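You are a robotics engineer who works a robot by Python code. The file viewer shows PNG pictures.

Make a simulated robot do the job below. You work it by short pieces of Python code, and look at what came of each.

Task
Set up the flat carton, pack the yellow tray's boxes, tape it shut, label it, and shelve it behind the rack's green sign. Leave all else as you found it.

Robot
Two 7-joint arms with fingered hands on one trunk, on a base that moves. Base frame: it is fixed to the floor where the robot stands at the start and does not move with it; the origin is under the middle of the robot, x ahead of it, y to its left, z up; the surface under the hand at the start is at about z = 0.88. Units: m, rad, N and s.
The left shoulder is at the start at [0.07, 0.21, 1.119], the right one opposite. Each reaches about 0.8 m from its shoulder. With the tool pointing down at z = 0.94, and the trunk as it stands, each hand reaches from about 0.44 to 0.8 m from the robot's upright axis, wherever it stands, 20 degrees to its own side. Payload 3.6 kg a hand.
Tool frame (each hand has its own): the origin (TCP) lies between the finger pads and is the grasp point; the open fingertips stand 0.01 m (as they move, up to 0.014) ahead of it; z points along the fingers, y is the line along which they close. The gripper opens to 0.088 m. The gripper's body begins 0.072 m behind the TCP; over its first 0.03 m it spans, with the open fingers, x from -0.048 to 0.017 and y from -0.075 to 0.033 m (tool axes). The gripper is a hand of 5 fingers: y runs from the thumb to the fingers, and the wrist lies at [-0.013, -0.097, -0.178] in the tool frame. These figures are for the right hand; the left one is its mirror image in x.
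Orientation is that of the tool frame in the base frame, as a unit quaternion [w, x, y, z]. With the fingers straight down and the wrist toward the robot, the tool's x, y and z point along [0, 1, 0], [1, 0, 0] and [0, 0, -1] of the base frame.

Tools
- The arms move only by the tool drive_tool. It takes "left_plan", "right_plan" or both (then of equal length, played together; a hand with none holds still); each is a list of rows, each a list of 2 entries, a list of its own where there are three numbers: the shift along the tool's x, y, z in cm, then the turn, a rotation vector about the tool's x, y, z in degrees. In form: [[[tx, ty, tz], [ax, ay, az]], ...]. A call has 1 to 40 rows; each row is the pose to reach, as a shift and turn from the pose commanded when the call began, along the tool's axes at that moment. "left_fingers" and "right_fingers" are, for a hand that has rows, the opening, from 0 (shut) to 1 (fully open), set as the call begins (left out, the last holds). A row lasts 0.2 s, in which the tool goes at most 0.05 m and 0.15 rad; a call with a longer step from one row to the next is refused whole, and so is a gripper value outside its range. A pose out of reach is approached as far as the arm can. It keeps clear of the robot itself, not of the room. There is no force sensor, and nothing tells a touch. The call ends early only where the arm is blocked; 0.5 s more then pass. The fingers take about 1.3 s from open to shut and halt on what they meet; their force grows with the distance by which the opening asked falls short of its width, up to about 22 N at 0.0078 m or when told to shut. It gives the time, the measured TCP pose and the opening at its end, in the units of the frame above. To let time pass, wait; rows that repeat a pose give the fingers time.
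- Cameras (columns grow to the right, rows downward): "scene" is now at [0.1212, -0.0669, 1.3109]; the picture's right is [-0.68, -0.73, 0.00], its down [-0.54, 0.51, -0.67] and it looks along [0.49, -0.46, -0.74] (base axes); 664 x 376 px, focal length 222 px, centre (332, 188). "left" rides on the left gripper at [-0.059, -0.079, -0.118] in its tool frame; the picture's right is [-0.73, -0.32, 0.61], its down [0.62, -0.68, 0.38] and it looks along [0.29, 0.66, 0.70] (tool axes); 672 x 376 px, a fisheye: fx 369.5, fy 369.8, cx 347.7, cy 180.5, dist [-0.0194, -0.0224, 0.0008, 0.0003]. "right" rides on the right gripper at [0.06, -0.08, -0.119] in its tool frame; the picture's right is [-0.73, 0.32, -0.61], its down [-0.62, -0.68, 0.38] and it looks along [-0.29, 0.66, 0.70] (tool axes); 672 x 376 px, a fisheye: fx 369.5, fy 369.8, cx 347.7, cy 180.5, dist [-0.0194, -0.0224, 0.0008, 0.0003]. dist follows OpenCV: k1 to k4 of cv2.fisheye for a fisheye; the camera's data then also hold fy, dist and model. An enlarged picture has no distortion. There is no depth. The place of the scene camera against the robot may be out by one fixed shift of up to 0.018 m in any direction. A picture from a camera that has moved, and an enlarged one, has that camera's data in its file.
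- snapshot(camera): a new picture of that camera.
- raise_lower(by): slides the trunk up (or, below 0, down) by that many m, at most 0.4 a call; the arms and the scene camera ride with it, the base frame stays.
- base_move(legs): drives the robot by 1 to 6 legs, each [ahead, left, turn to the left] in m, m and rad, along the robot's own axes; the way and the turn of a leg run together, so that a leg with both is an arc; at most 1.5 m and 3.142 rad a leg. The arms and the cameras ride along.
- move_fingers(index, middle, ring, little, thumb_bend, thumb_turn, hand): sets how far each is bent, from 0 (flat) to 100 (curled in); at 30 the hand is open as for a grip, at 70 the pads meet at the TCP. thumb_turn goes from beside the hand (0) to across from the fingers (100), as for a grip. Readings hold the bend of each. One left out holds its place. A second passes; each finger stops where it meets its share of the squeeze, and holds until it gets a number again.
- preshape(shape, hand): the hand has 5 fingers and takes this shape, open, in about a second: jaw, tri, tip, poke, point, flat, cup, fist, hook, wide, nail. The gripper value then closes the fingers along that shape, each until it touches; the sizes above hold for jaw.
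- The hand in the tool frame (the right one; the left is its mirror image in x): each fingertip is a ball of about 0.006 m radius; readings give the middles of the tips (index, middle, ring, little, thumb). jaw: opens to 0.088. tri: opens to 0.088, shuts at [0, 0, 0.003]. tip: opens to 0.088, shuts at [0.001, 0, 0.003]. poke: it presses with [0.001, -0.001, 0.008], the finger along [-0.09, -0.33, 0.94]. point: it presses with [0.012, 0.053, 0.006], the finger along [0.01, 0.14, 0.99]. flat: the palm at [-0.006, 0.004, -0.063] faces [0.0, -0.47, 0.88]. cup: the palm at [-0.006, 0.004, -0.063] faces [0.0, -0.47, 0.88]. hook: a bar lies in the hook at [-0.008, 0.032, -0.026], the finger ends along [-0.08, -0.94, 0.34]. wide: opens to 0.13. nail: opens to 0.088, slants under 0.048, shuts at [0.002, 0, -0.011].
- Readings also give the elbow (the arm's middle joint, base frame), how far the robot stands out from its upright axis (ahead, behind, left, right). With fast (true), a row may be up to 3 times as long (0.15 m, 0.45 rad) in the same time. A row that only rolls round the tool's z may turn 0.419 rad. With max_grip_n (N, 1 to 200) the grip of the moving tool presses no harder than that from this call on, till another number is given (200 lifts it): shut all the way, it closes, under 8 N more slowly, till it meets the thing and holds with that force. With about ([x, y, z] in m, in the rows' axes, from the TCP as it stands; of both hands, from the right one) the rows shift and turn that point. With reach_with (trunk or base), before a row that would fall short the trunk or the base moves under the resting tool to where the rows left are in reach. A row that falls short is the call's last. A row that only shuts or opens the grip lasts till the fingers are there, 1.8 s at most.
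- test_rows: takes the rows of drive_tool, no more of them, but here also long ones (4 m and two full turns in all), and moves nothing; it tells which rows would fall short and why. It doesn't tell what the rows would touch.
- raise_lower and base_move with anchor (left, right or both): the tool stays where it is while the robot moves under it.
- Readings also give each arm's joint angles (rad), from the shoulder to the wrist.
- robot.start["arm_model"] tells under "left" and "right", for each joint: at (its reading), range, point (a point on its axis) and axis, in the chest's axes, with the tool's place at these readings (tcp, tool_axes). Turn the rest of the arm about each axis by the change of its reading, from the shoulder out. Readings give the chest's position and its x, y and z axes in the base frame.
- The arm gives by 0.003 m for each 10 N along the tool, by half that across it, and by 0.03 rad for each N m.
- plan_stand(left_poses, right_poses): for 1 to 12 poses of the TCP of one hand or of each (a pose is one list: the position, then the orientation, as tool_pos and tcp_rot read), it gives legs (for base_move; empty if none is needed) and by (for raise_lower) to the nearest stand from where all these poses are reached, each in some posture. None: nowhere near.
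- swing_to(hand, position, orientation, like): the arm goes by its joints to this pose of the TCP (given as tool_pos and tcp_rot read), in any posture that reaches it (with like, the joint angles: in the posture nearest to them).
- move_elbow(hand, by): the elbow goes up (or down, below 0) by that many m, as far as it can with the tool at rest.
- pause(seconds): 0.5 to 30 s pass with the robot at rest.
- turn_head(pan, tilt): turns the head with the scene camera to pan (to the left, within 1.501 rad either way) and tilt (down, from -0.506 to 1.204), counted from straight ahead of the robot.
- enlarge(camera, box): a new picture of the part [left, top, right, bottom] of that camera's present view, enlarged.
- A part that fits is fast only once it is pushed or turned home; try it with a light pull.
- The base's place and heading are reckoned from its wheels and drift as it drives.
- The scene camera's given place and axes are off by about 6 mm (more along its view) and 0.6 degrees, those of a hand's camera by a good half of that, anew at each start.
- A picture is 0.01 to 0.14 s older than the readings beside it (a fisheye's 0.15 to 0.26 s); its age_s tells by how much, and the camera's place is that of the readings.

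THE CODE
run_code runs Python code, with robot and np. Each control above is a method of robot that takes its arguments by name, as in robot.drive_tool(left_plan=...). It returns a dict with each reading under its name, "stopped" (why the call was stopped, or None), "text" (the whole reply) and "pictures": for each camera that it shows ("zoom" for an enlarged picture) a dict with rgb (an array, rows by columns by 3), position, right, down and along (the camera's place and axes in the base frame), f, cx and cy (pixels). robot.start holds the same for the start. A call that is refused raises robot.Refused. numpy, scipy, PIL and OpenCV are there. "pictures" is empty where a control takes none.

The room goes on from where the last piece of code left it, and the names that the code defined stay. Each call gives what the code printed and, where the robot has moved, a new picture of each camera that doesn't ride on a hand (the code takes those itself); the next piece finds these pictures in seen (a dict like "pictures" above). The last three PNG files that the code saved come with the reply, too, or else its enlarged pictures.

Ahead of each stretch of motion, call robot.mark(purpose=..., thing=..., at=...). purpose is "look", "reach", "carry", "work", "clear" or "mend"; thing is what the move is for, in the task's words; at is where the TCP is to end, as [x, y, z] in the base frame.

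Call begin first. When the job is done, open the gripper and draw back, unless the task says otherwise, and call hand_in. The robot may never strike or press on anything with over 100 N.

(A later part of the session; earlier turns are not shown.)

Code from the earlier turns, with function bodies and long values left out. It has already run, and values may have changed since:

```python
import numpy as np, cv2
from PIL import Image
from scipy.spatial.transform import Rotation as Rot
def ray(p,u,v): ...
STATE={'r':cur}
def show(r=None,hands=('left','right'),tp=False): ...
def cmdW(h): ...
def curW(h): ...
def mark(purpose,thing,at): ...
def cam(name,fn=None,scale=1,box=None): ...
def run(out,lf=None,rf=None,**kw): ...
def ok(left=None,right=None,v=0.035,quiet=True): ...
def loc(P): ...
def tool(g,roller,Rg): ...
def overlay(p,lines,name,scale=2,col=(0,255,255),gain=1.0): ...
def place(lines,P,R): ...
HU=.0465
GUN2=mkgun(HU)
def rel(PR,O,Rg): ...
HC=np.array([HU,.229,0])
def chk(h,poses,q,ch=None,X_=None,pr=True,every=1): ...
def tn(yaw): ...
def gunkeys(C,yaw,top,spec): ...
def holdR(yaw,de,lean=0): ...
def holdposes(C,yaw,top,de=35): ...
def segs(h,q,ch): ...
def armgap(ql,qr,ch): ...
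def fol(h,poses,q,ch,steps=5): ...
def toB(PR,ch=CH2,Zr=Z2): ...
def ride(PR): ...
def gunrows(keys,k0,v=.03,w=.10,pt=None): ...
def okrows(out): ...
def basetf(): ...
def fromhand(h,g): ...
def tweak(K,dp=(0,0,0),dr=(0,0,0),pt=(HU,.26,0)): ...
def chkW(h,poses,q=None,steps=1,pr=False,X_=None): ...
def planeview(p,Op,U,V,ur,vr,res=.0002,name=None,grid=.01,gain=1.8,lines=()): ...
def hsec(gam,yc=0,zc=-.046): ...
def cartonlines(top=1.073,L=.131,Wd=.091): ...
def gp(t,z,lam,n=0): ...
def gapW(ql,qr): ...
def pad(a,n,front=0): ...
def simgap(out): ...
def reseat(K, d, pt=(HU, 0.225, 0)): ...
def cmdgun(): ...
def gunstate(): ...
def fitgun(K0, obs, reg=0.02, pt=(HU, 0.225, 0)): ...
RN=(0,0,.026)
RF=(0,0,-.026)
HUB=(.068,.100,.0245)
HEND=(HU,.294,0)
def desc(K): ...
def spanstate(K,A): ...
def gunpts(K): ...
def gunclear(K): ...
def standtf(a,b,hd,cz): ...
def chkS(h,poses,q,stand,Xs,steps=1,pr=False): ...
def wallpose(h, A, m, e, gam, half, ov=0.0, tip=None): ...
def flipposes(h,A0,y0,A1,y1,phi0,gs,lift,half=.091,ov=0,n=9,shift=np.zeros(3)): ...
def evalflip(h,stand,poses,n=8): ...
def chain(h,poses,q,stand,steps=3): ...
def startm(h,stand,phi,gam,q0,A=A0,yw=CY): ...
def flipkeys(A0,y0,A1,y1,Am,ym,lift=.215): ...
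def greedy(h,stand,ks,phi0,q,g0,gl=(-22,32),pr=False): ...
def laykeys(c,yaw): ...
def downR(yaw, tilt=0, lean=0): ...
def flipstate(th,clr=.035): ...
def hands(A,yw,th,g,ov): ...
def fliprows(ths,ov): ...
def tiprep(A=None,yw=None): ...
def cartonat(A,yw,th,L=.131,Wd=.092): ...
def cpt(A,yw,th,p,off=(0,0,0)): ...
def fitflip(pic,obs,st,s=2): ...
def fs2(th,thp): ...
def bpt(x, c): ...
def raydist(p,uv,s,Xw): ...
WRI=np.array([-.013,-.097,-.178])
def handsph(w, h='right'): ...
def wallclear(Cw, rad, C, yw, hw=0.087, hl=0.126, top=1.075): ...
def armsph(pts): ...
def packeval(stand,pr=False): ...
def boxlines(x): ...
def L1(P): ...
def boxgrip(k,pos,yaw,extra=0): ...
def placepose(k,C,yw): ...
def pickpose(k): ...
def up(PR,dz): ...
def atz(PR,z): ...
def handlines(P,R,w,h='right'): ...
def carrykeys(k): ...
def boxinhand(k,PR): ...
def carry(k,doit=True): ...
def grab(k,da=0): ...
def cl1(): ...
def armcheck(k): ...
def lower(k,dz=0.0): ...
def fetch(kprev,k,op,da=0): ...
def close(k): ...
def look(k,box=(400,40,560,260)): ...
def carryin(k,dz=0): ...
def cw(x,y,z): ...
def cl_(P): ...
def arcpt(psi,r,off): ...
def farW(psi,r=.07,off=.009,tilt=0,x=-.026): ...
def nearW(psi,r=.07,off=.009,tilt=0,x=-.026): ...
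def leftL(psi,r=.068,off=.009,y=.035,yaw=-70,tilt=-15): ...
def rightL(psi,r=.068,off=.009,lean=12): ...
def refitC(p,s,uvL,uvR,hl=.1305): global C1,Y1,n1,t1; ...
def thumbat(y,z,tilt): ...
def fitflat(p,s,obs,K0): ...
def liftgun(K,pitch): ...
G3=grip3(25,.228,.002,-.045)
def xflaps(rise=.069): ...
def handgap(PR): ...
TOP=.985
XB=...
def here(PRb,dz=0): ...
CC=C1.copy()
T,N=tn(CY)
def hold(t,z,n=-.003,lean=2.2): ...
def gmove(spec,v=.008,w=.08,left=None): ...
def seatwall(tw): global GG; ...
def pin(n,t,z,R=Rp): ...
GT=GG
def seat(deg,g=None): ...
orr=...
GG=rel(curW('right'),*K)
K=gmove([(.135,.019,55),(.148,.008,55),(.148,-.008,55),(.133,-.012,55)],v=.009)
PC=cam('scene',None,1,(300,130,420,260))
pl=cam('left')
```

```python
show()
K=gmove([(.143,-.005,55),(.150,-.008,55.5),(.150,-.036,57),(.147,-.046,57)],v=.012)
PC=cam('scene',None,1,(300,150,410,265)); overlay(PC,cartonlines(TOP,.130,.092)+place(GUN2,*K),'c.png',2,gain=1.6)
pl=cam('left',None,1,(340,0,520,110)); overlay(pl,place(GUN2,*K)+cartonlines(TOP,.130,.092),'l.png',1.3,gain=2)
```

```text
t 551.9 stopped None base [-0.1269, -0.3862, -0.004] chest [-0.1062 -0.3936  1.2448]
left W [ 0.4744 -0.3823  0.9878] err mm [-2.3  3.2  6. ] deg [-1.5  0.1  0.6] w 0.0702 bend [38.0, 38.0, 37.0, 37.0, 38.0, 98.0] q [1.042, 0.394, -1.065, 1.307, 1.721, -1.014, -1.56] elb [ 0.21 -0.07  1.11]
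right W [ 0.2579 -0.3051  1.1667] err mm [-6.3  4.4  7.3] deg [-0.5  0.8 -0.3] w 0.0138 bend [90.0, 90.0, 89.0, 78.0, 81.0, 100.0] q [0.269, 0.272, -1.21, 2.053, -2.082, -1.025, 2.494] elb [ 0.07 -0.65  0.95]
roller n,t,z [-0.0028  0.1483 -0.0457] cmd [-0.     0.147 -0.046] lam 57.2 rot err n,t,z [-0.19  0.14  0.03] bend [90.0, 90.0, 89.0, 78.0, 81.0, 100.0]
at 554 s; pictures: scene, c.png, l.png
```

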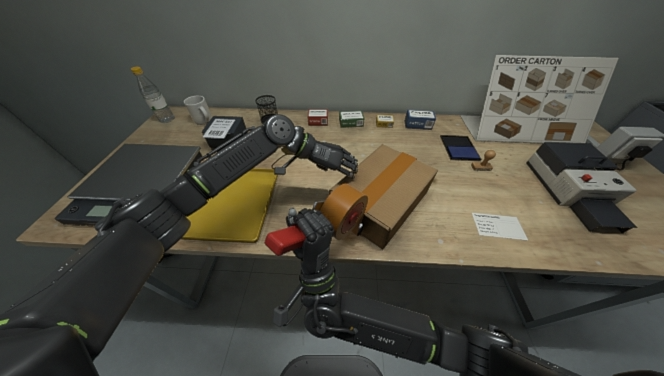

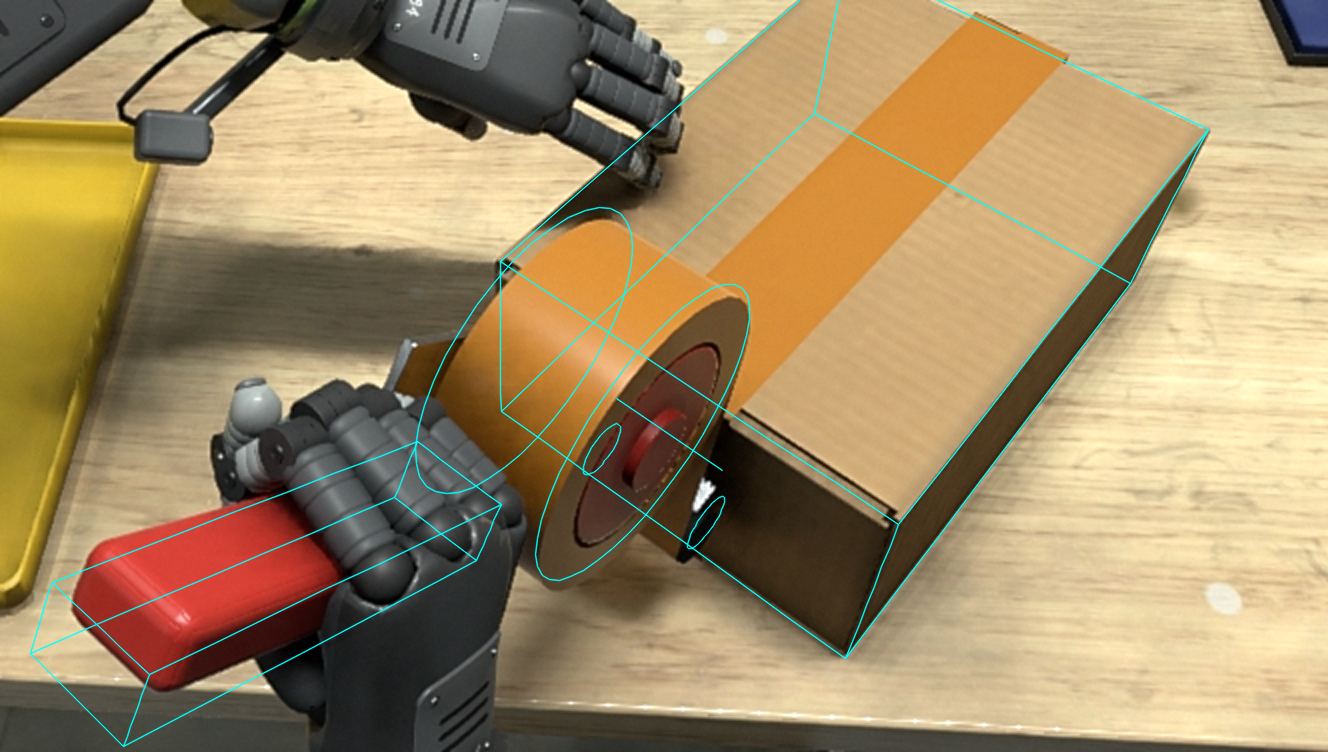

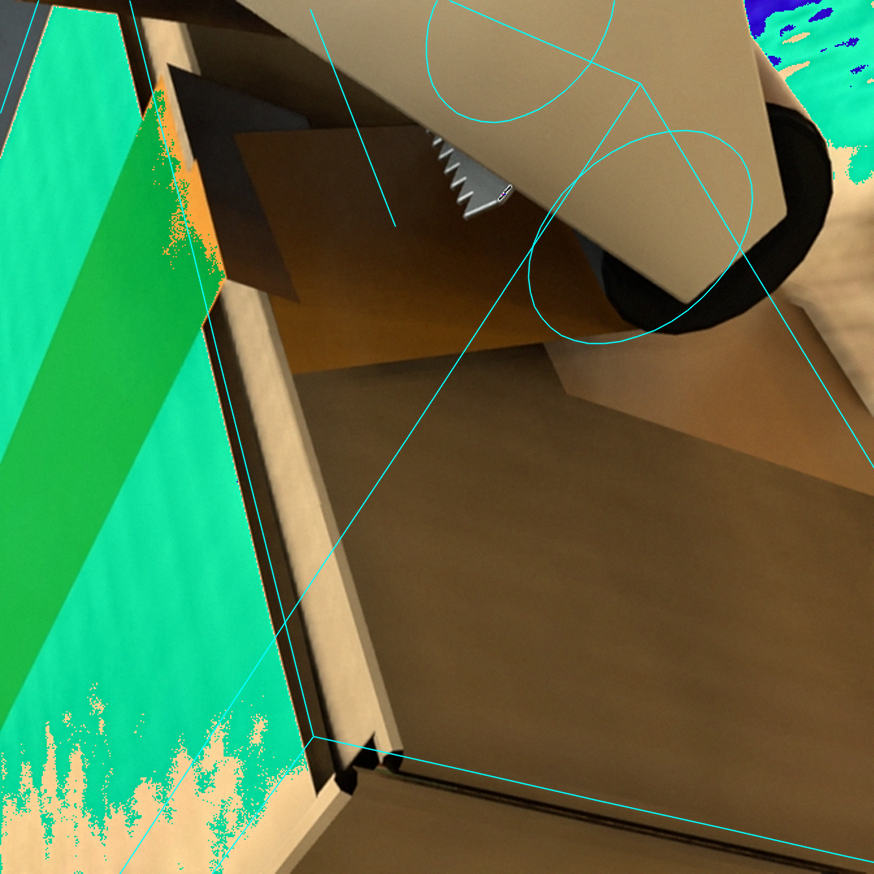

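```python
K=fitgun(K,[(pl,1.3,(716,218),RF),(PC,2,(697,532),RN),(PC,2,(652,443),HUB)],reg=.05); GG=rel(curW('right'),*K); desc(K); print(np.degrees(Rot.from_matrix(GG[1]@G3[1].T).as_rotvec()).round(1))
K=gmove([(.1455,-.043,56),(.1385,-.045,56)],v=.004); show(hands=('right',))
pl=cam('left',None,1,(340,0,520,110)); overlay(pl,place(GUN2,*K)+cartonlines(TOP,.130,.092),'l.png',1.3,gain=1.8)
```

```text
fit [ 0.0009 -0.0008  0.0049] [ 1.7  1.  -1.9] res mm [0.5 0.5 0.6]
roller n,t,z [-0.0018  0.1527 -0.0507] lam 55.3 side n,t,z [-0.999 -0.035 -0.   ]
[-2.2  1.  13. ]
roller n,t,z [-0.0009  0.1398 -0.0434] cmd [ 0.      0.1385 -0.045 ] lam 55.8 rot err n,t,z [0.24 0.34 0.02] bend [90.0, 90.0, 90.0, 78.0, 81.0, 100.0]
t 555.8 stopped None base [-0.1267, -0.3863, -0.004] chest [-0.1028 -0.3925  1.2444]
right W [ 0.2597 -0.3     1.1257] err mm [-0.3  0.4  1.9] deg [-0.1  0.4  0. ] w 0.0137 bend [90.0, 90.0, 90.0, 78.0, 81.0, 100.0] q [0.284, 0.279, -1.271, 1.913, -2.183, -1.145, 2.571] elb [ 0.08 -0.66  0.96]
at 556 s; pictures: scene, l.png
```

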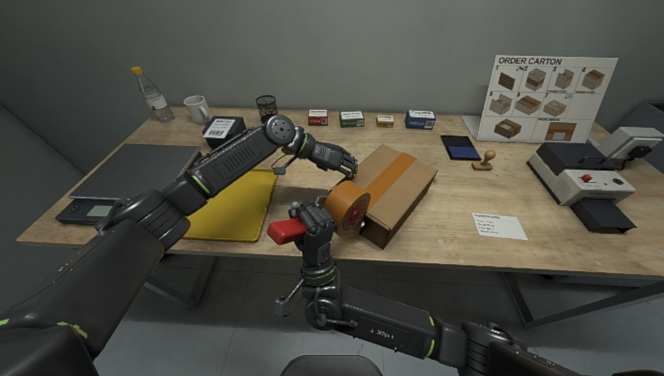

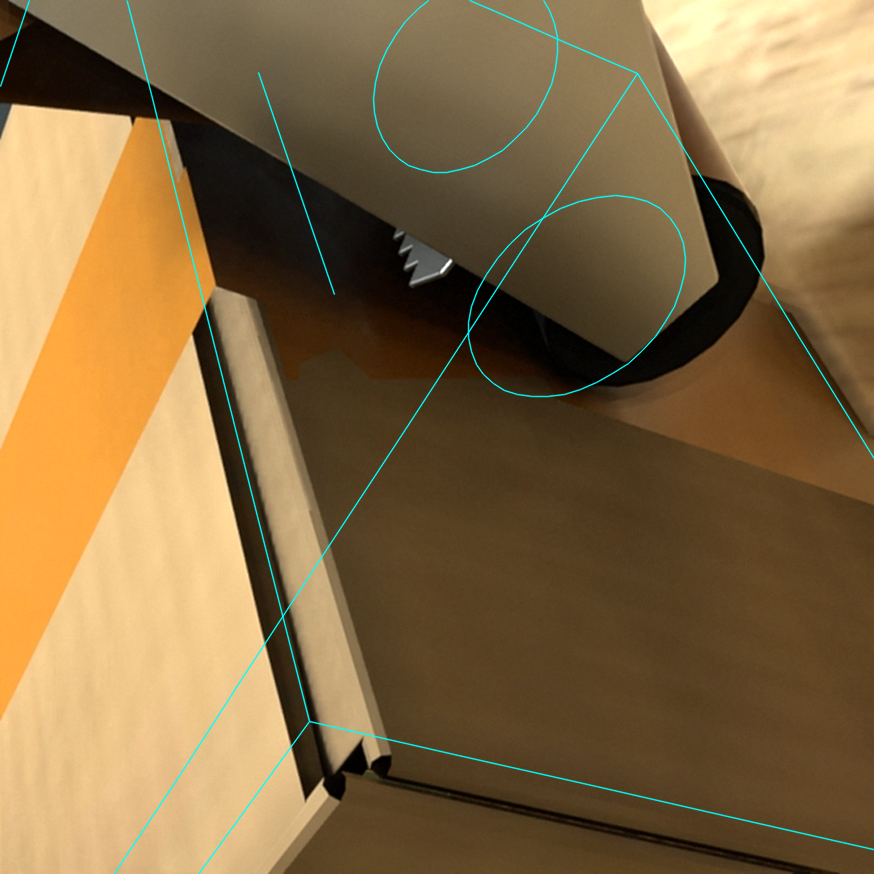

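```python
import inspect
p=cam('scene','s.png',2)
```

```text
at 556 s; pictures: s.png
```

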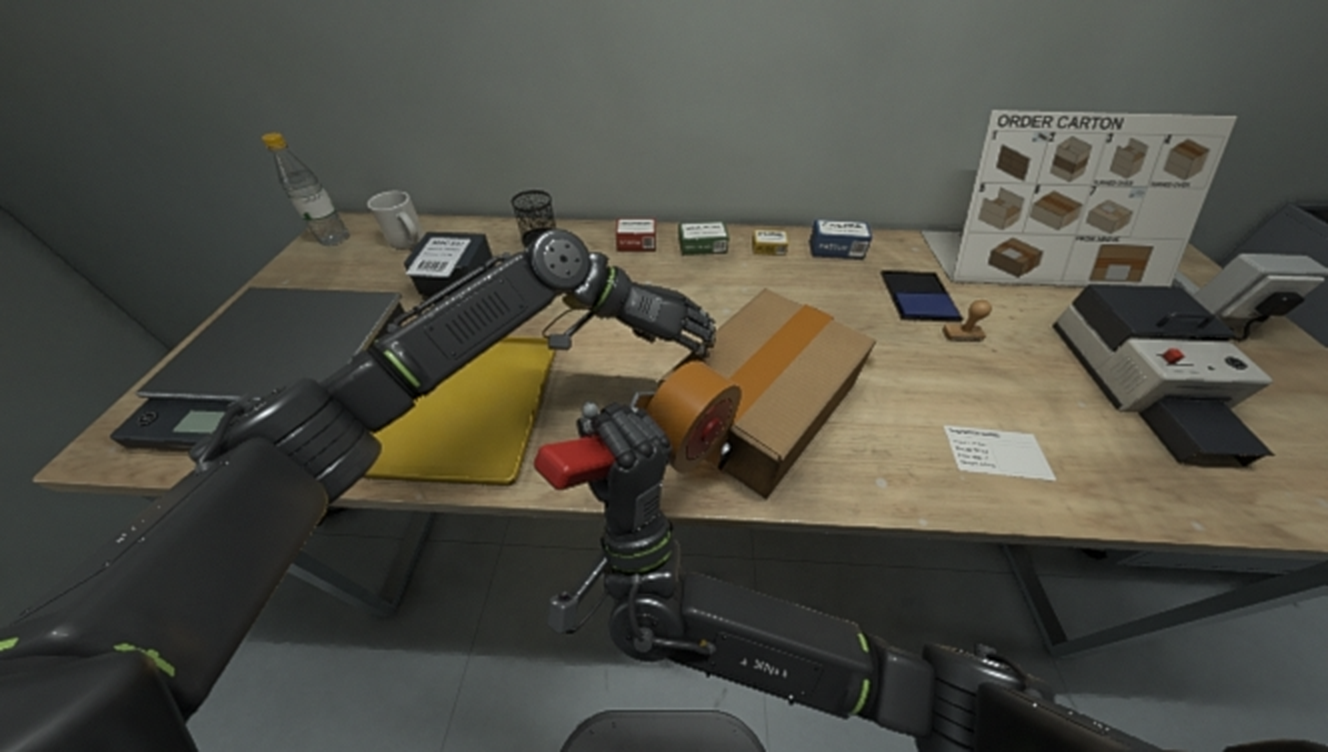

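```python
gunstate()
pz=cam('scene','z.png',1,(320,170,410,255))
pl=cam('left','l.png',2)
pr=cam('right','r.png',2)
print(RN,RF,HUB,HEND,HU,HC)
```

```text
roller n,t,z [-0.0009  0.1398 -0.0434] cmd [ 0.      0.1385 -0.045 ] lam 55.8 rot err n,t,z [0.24 0.34 0.02] bend [90.0, 90.0, 90.0, 78.0, 81.0, 100.0]
(0, 0, 0.026) (0, 0, -0.026) (0.068, 0.1, 0.0245) (0.0465, 0.294, 0) 0.0465 [0.0465 0.229  0.    ]
at 556 s; pictures: z.png, l.png, r.png
```

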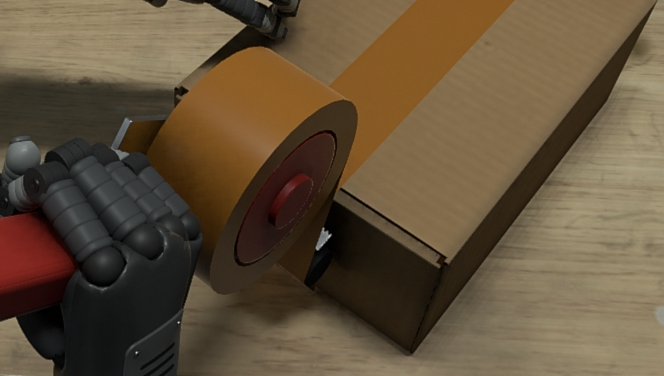

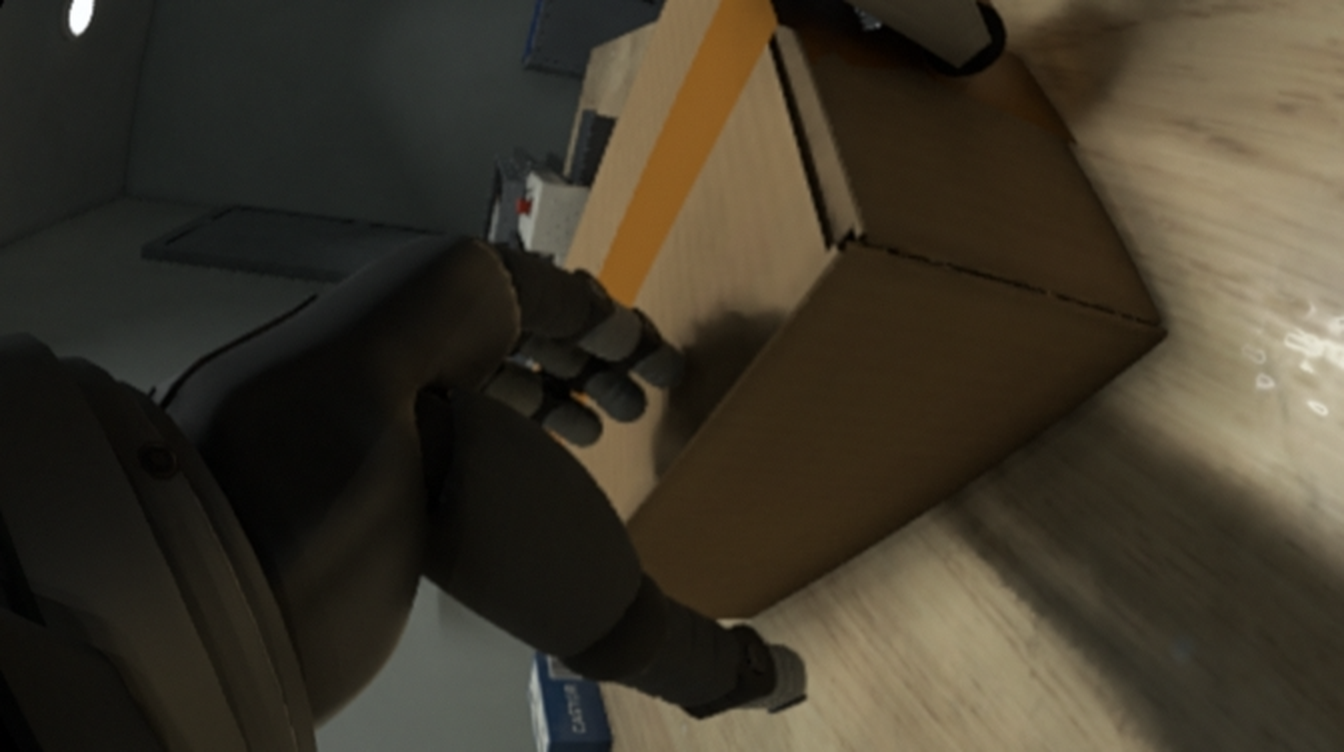

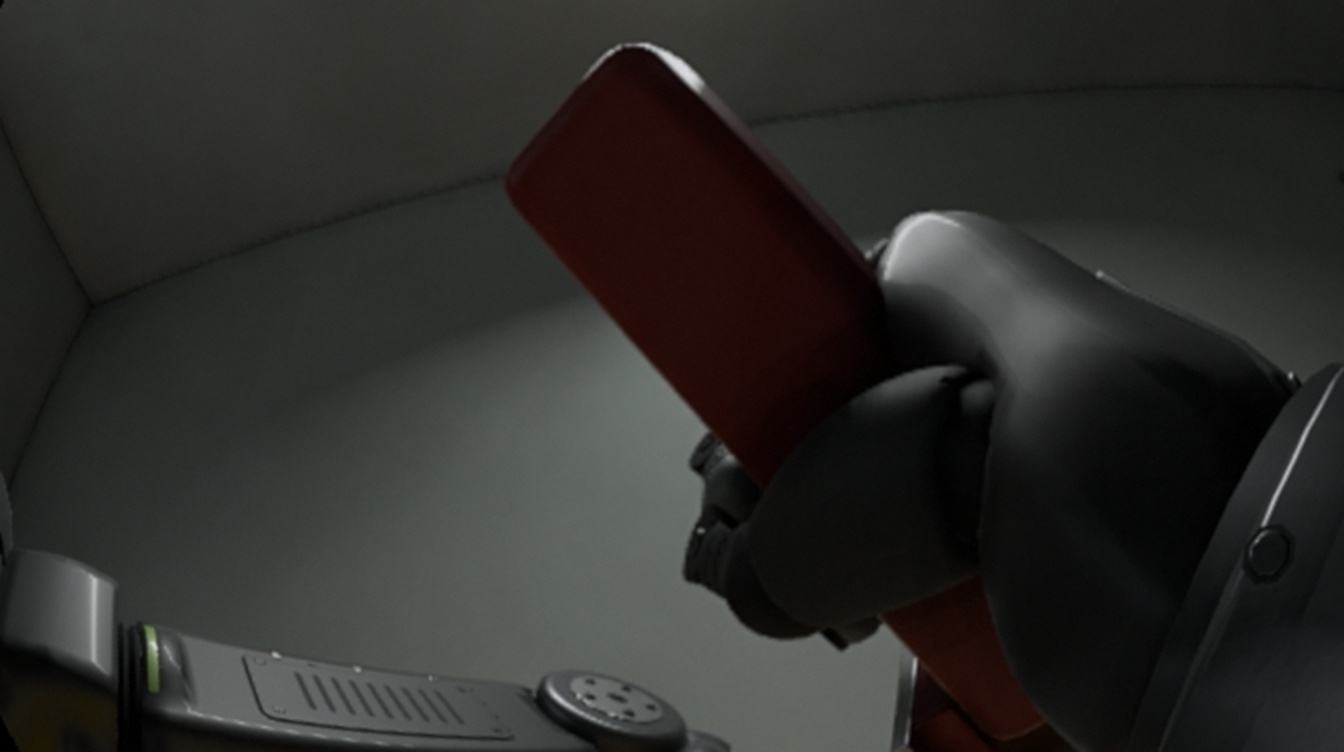

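```python
pl=cam('left','l.png',2,(380,0,560,100))
a=pl['rgb'].astype(float)
Image.fromarray(np.clip(255*(a/255*3)**0.8,0,255).astype(np.uint8)).resize((a.shape[1]*2,a.shape[0]*2),Image.BICUBIC).save('l.png')
K=fromhand('right',GG)
L=cartonlines(TOP,.130,.092)+place(GUN2,*K)+[[cw(x,.130,TOP+z) for x in np.linspace(-.04,.04,5)] for z in (-.02,-.04,-.05,-.06)]
overlay(pl,L,'o.png',2,gain=3.0)
```

```text
at 556 s; pictures: l.png, o.png
```

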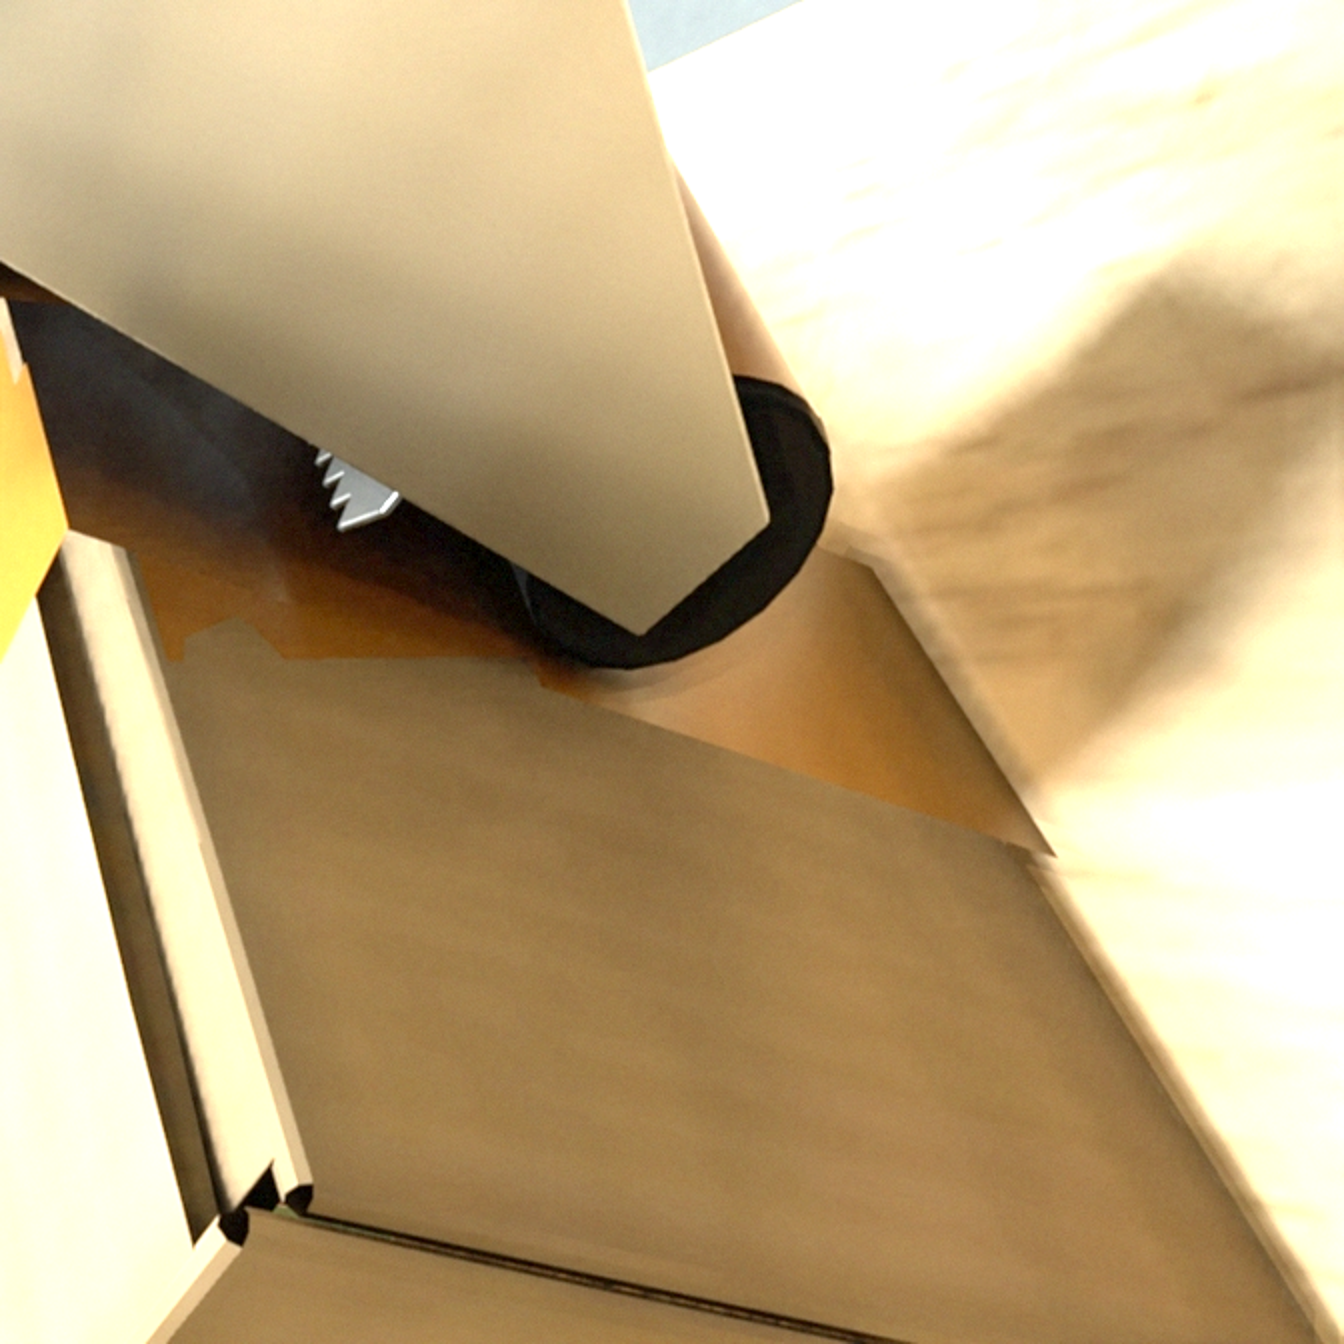

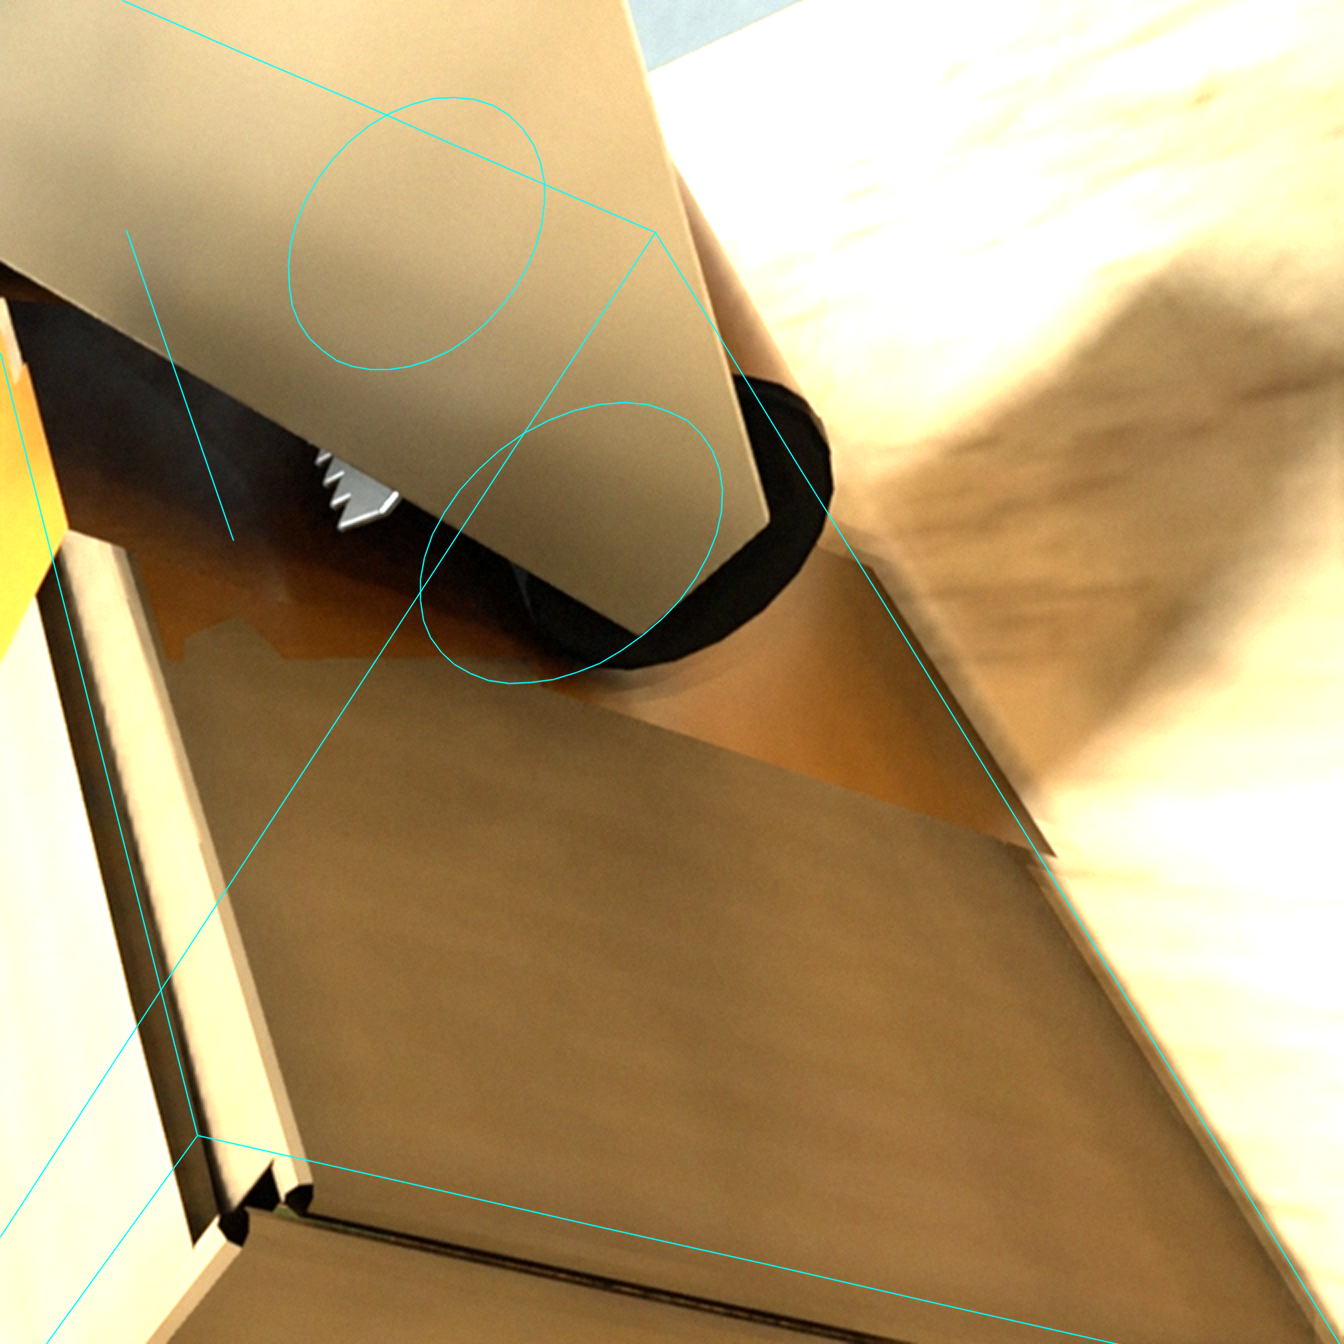

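```python
K=fromhand('right',GG)
for G in (RN,RF): print(G,loc(K[0]+K[1]@np.array(G)))
# left zoom sees the +n end of roller
Gp=RN if loc(K[0]+K[1]@np.array(RN))[0]>0 else RF
K2=fitgun(K,[(pl,2,(678,523),Gp),(pz,1,(291,200),HUB)])
desc(K2)
print('seat',np.degrees(Rot.from_matrix(rel(curW('right'),*K2)[1]@G3[1].T).as_rotvec()).round(1))
overlay(pz,cartonlines(TOP,.130,.092)+place(GUN2,*K2),'o.png',2,gain=1.5)
print(np.round(STATE['r']['right_joints'],2) if 'right_joints' in STATE['r'] else STATE['r'].keys())
```

```text
(0, 0, 0.026) [-0.0269  0.1398  0.9417]
(0, 0, -0.026) [0.0251 0.1398 0.9414]
fit [ 0.0001 -0.0008  0.0003] [-0.7 -4.4 -2.6] res mm [0. 0.]
roller n,t,z [-0.0002  0.1466 -0.0509] lam 53.1 side n,t,z [-0.997  0.055 -0.049]
seat [-1.   5.3 15.7]
dict_keys(['stopped', 'text', 'clock', 'left_tool_pos', 'left_tcp_rot', 'left_width', 'left_shape', 'left_bend', 'left_fingertips', 'left_joint angles', 'left_elbow', 'right_tool_pos', 'right_tcp_rot', 'right_width', 'right_shape', 'right_bend', 'right_fingertips', 'right_joint angles', 'right_elbow', "right joints allow a turn about the tool's z of", 'trunk travel left (down, up)', 'robot x, y, heading', 'stands out', 'chest position', 'chest axes', 'head pan, tilt', 'pictures'])
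at 556 s; pictures: o.png
```

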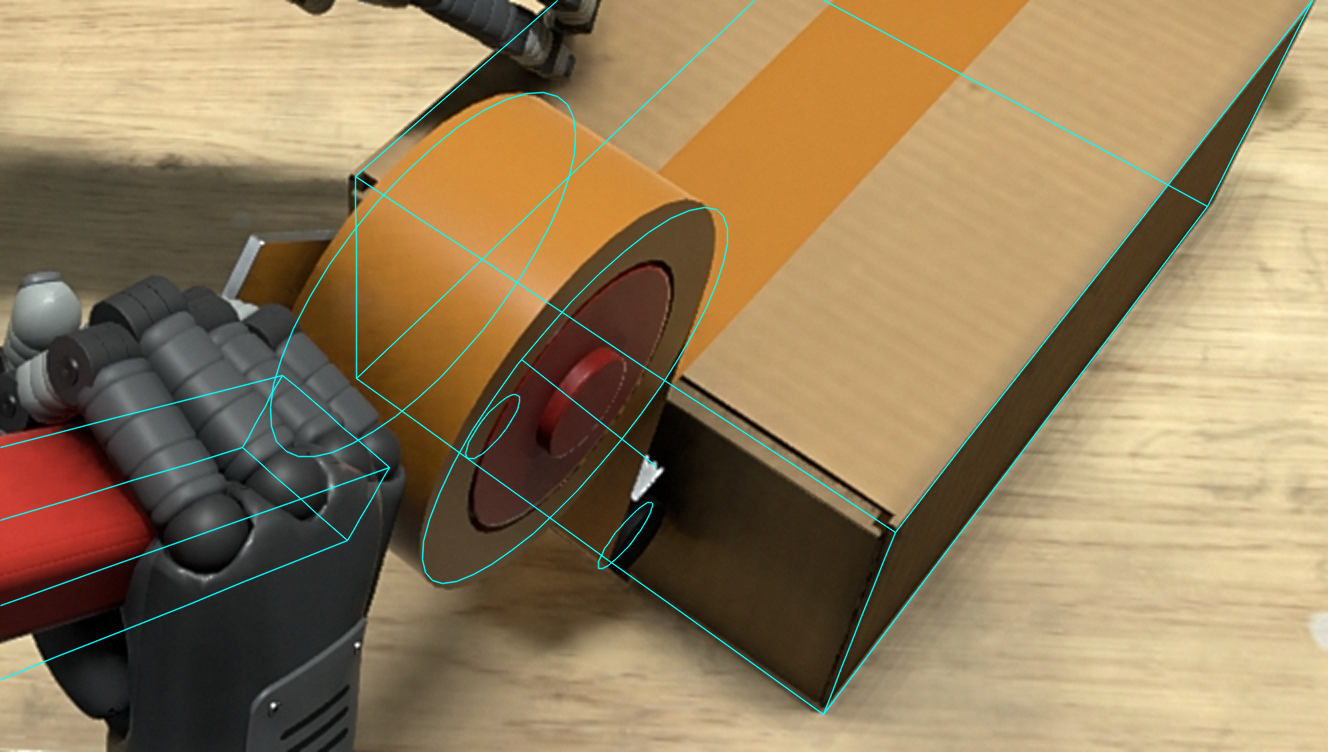

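```python
mark('work','tape',tool(GG,*gp(.131,-.039,56))[0])
gmove([(.131,-.039,56)],v=.004)
print(curW('right')[0]-cmdW('right')[0], curW('left')[0]-cmdW('left')[0])
def lookwall():
    pl=cam('left','l.png',2,(380,0,560,100))
    a=pl['rgb'].astype(float)
    Image.fromarray(np.clip(255*(a/255*3)**0.8,0,255).astype(np.uint8)).resize((a.shape[1]*2,a.shape[0]*2),Image.BICUBIC).save('l.png')
    return pl
pl=lookwall()
```

```text
roller n,t,z [-0.0016  0.1348 -0.0394] cmd [ 0.     0.131 -0.039] lam 55.4 rot err n,t,z [0.61 0.16 0.19] bend [90.0, 90.0, 90.0, 78.0, 81.0, 100.0]
[-0.0025 -0.0001  0.001 ] [-0.0015  0.0029  0.0069]
at 557 s; pictures: scene, l.png
```

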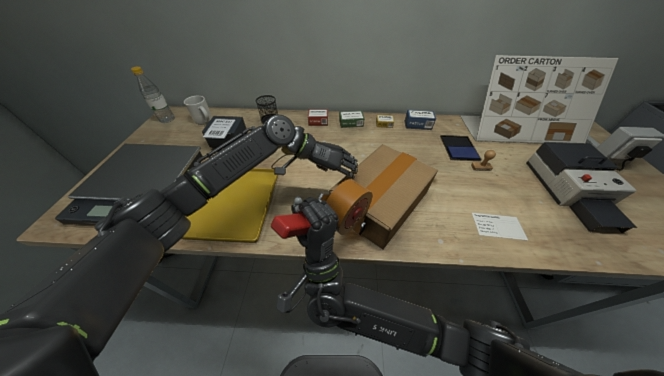

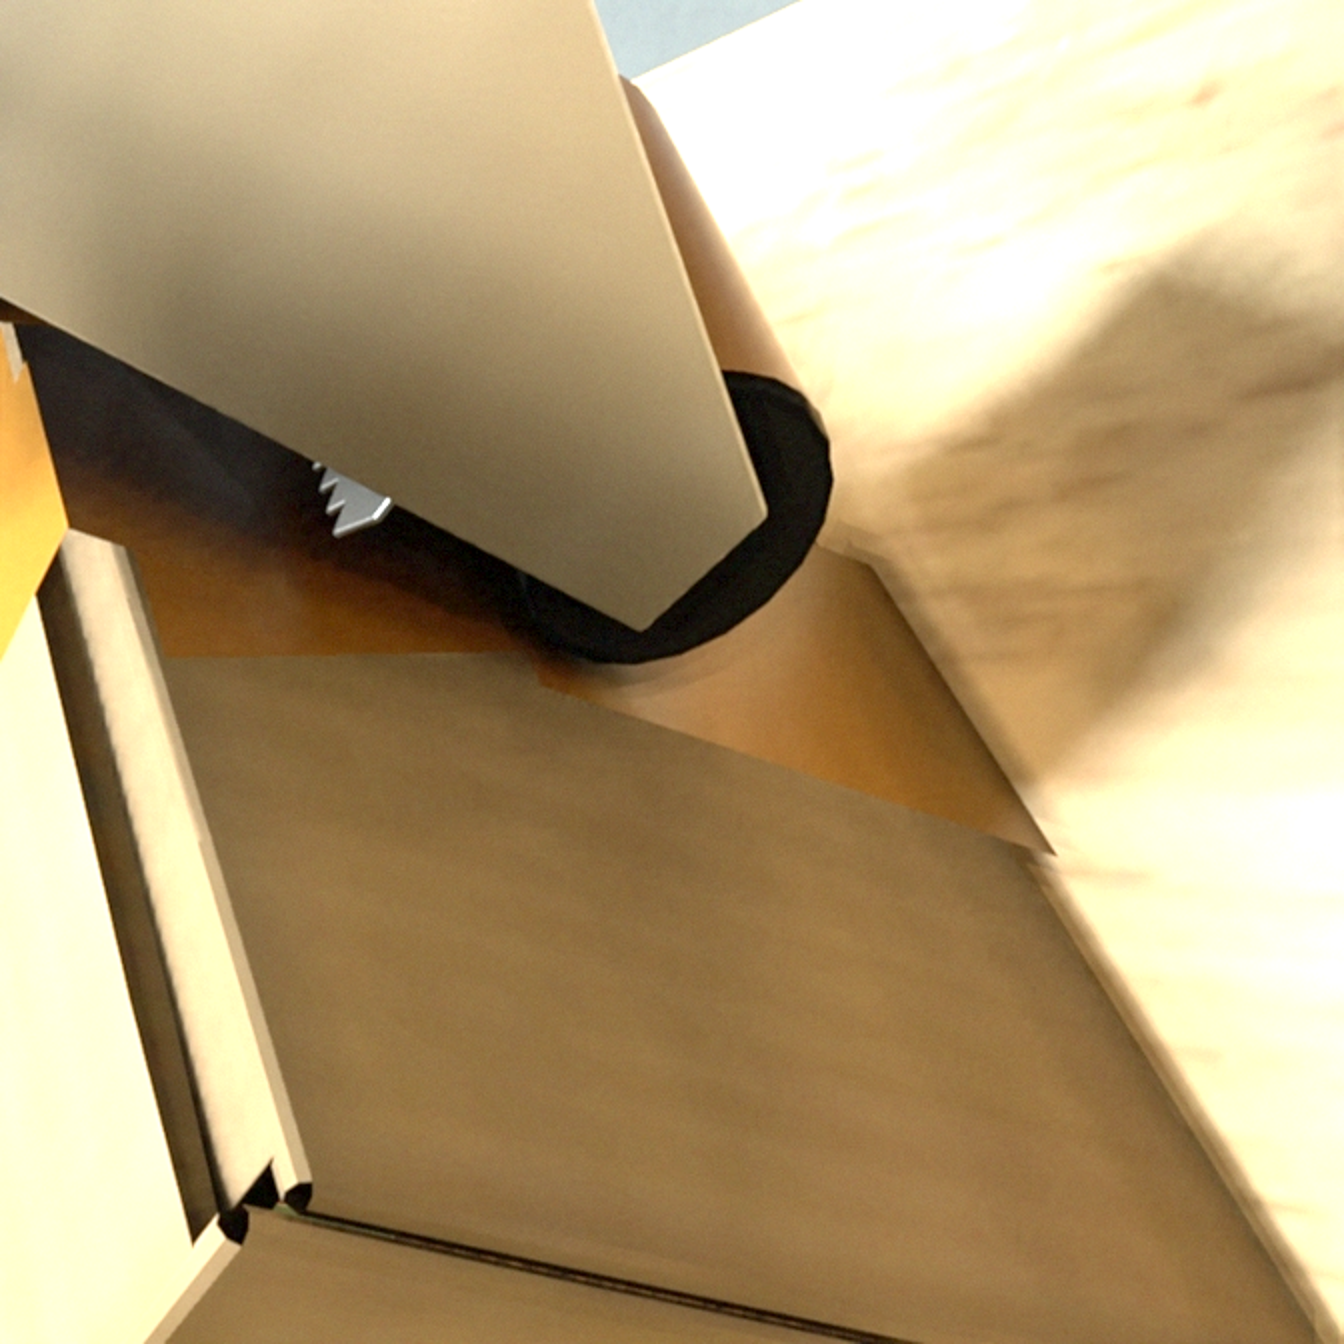

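```python
def onwall(p,u,v,tw=.131):
    o,d=ray(p,u,v); s=(tw-(o-CC)@T)/(d@T); return (loc(o+s*d)-[0,0,TOP]).round(4)
for uv in [(165,658),(530,650),(128,548),(68,530),(540,687),(1030,850),(310,1190),(875,565),(20,360)]:
    print(uv,onwall(pl,uv[0]/2,uv[1]/2))
print(loc(pl['position']))
p2=cam('left','z.png',2,(385,0,475,60))
a=p2['rgb'].astype(float)
Image.fromarray(np.clip(255*(a/255*4)**0.8,0,255).astype(np.uint8)).resize((a.shape[1]*2,a.shape[0]*2),Image.BICUBIC).save('z.png')
```

```text
(165, 658) [ 0.0425  0.131  -0.007 ]
(530, 650) [ 0.0234  0.131  -0.0463]
(128, 548) [ 0.0286  0.131  -0.0065]
(68, 530) [ 0.0289  0.131  -0.0012]
(540, 687) [ 0.0289  0.131  -0.0455]
(1030, 850) [ 0.0289  0.131  -0.1015]
(310, 1190) [ 0.0954  0.131  -0.0063]
(875, 565) [-0.0185  0.131  -0.1051]
(20, 360) [ 0.0045  0.131  -0.0009]
[0.1781 0.2043 1.0459]
at 557 s; pictures: z.png
```

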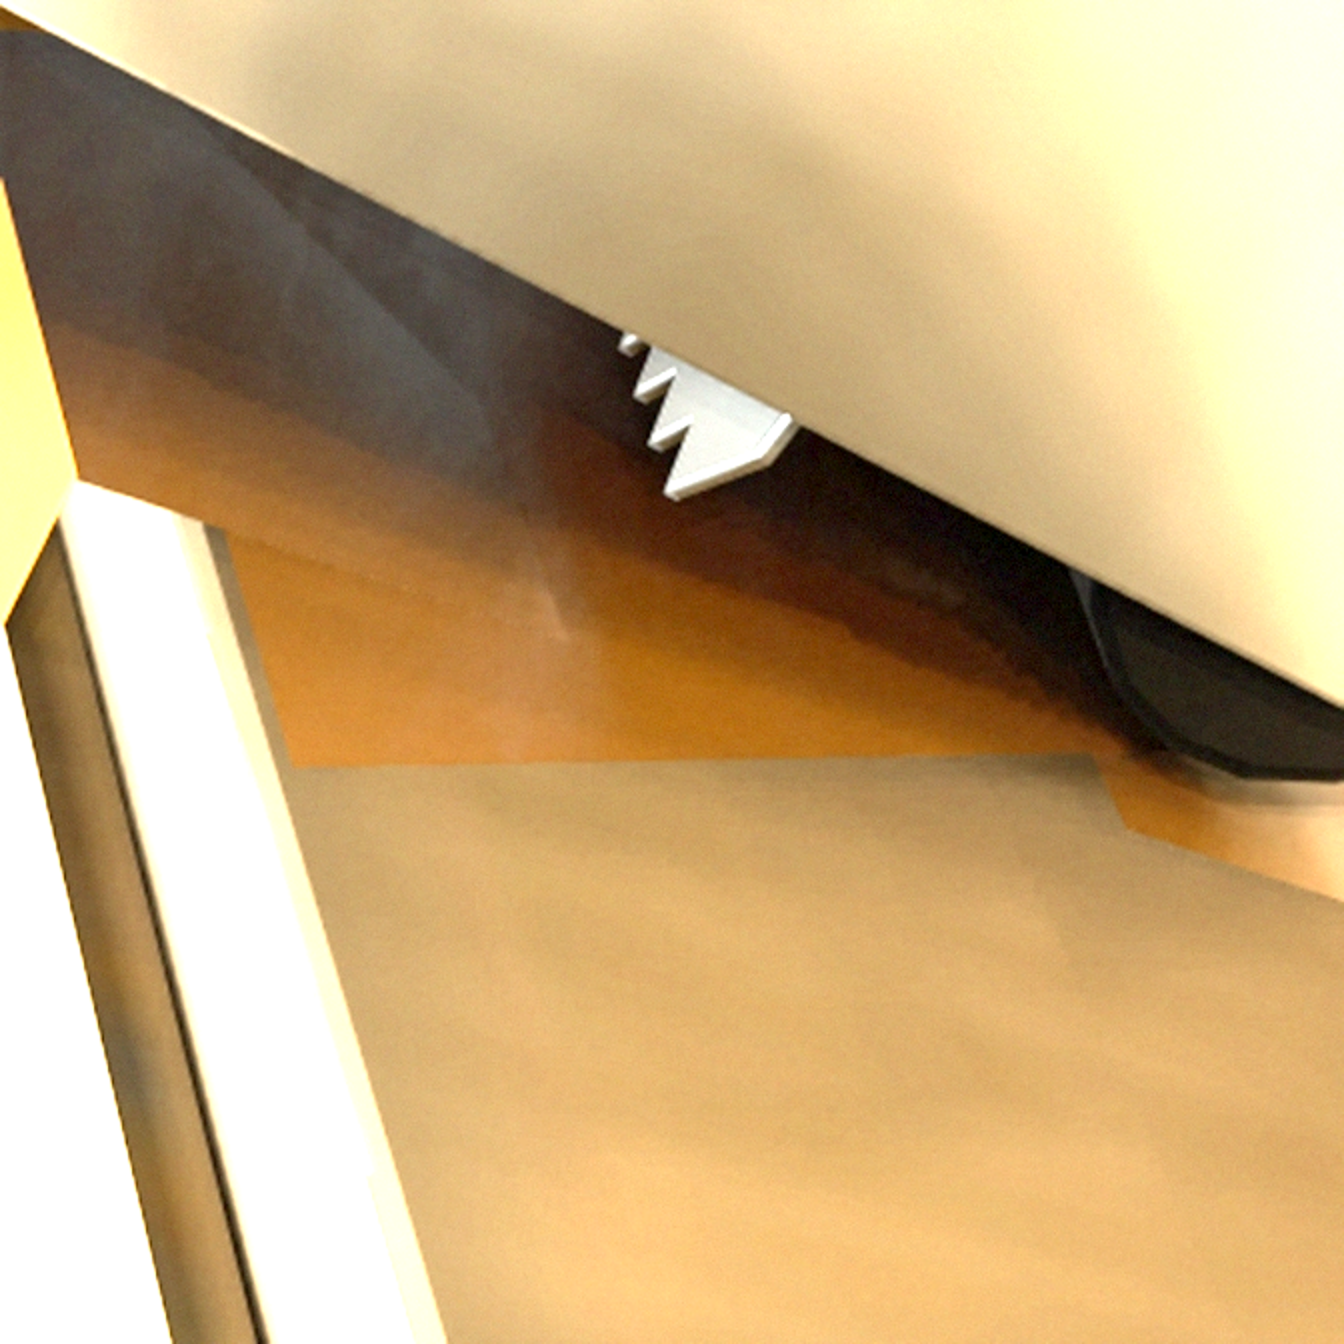

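```python
import types
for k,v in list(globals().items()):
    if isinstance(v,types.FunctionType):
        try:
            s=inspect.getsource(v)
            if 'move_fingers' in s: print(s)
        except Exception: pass
import linecache
ks=[k for k in linecache.cache if not k.endswith('.py')]
print(len(ks),ks[-3:])
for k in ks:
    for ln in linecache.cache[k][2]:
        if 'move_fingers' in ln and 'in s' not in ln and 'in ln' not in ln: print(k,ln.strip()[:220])
print(np.round(STATE['r']['right_joint angles'],2))
for lam in (56,62,68,74,80,86):
    poses=[tool(GG,*gp(.131,-.039,l)) for l in np.linspace(56,lam,5)]
    w,c,q=chkW('right',poses,X_=XB)
    P,R=poses[-1]; cs,rs=handsph((P,R),'right') if False else (None,None)
    print(lam,w,c,q.round(2),'tcp',P.round(3),'wrist',(P+R@WRI['right'] if isinstance(WRI,dict) else P+R@WRI).round(3))
```

```text
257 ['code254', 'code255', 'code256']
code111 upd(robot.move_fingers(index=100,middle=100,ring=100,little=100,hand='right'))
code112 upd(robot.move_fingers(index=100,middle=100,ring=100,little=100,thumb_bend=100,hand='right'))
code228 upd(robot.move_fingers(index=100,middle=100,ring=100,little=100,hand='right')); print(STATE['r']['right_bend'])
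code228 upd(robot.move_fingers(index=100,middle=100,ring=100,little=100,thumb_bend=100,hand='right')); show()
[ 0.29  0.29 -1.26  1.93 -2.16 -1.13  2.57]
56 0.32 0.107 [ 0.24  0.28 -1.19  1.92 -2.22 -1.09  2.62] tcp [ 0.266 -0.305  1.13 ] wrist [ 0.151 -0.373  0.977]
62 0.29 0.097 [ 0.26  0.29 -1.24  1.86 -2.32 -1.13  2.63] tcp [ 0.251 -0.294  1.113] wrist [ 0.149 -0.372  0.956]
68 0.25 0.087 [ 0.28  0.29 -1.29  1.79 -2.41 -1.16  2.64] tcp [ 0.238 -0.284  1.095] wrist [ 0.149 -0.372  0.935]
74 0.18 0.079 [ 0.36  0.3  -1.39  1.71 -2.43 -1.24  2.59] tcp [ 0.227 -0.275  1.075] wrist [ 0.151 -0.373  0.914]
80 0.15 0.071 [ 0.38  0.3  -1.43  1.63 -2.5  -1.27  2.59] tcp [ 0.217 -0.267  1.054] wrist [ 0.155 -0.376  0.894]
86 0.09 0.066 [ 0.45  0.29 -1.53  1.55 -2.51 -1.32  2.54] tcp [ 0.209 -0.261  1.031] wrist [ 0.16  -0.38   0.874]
at 557 s; pictures: none, as the robot has not moved
```

```python
pz=cam('scene','z.png',1,(320,170,410,255))
K=fromhand('right',GG)
K2=fitgun(K,[(pl,2,(678,518),RF)],reg=.02)
desc(K2)
print('seat',np.degrees(Rot.from_matrix(rel(curW('right'),*K2)[1]@G3[1].T).as_rotvec()).round(1))
overlay(pz,cartonlines(TOP,.130,.092)+place(GUN2,*K2),'o.png',2,gain=1.5)
print([np.round(np.array(L)[[0,-1]],3).tolist() for L in GUN2])
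```

```text
fit [-0.  0. -0.] [ 0.5  0.3 -3.5] res mm [0.]
roller n,t,z [-0.0002  0.1452 -0.0488] lam 51.9 side n,t,z [-1.    -0.013  0.002]
seat [-2.7  0.7 16.5]
[[[0.036, 0.164, -0.016], [0.036, 0.164, 0.016]], [[0.036, 0.164, -0.016], [0.036, 0.294, -0.016]], [[0.036, 0.164, -0.016], [0.056, 0.164, -0.016]], [[0.036, 0.164, 0.016], [0.036, 0.294, 0.016]], [[0.036, 0.164, 0.016], [0.056, 0.164, 0.016]], [[0.036, 0.294, -0.016], [0.036, 0.294, 0.016]], [[0.036, 0.294, -0.016], [0.056, 0.294, -0.016]], [[0.036, 0.294, 0.016], [0.056, 0.294, 0.016]], [[0.056, 0.164, -0.016], [0.056, 0.164, 0.016]], [[0.056, 0.164, -0.016], [0.056, 0.294, -0.016]], [[0.056, 0.164, 0.016], [0.056, 0.294, 0.016]], [[0.056, 0.294, -0.016], [0.056, 0.294, 0.016]], [[0.122, 0.096, 0.024], [0.122, 0.096, 0.024]], [[0.122, 0.096, -0.024], [0.122, 0.096, -0.024]], [[0.012, -0.001, 0.026], [0.012, -0.001, 0.026]], [[0.012, -0.001, -0.025], [0.012, -0.001, -0.025]], [[0.027, 0.009, 0.025], [0.027, 0.009, -0.025]]]
at 557 s; pictures: z.png, o.png
```

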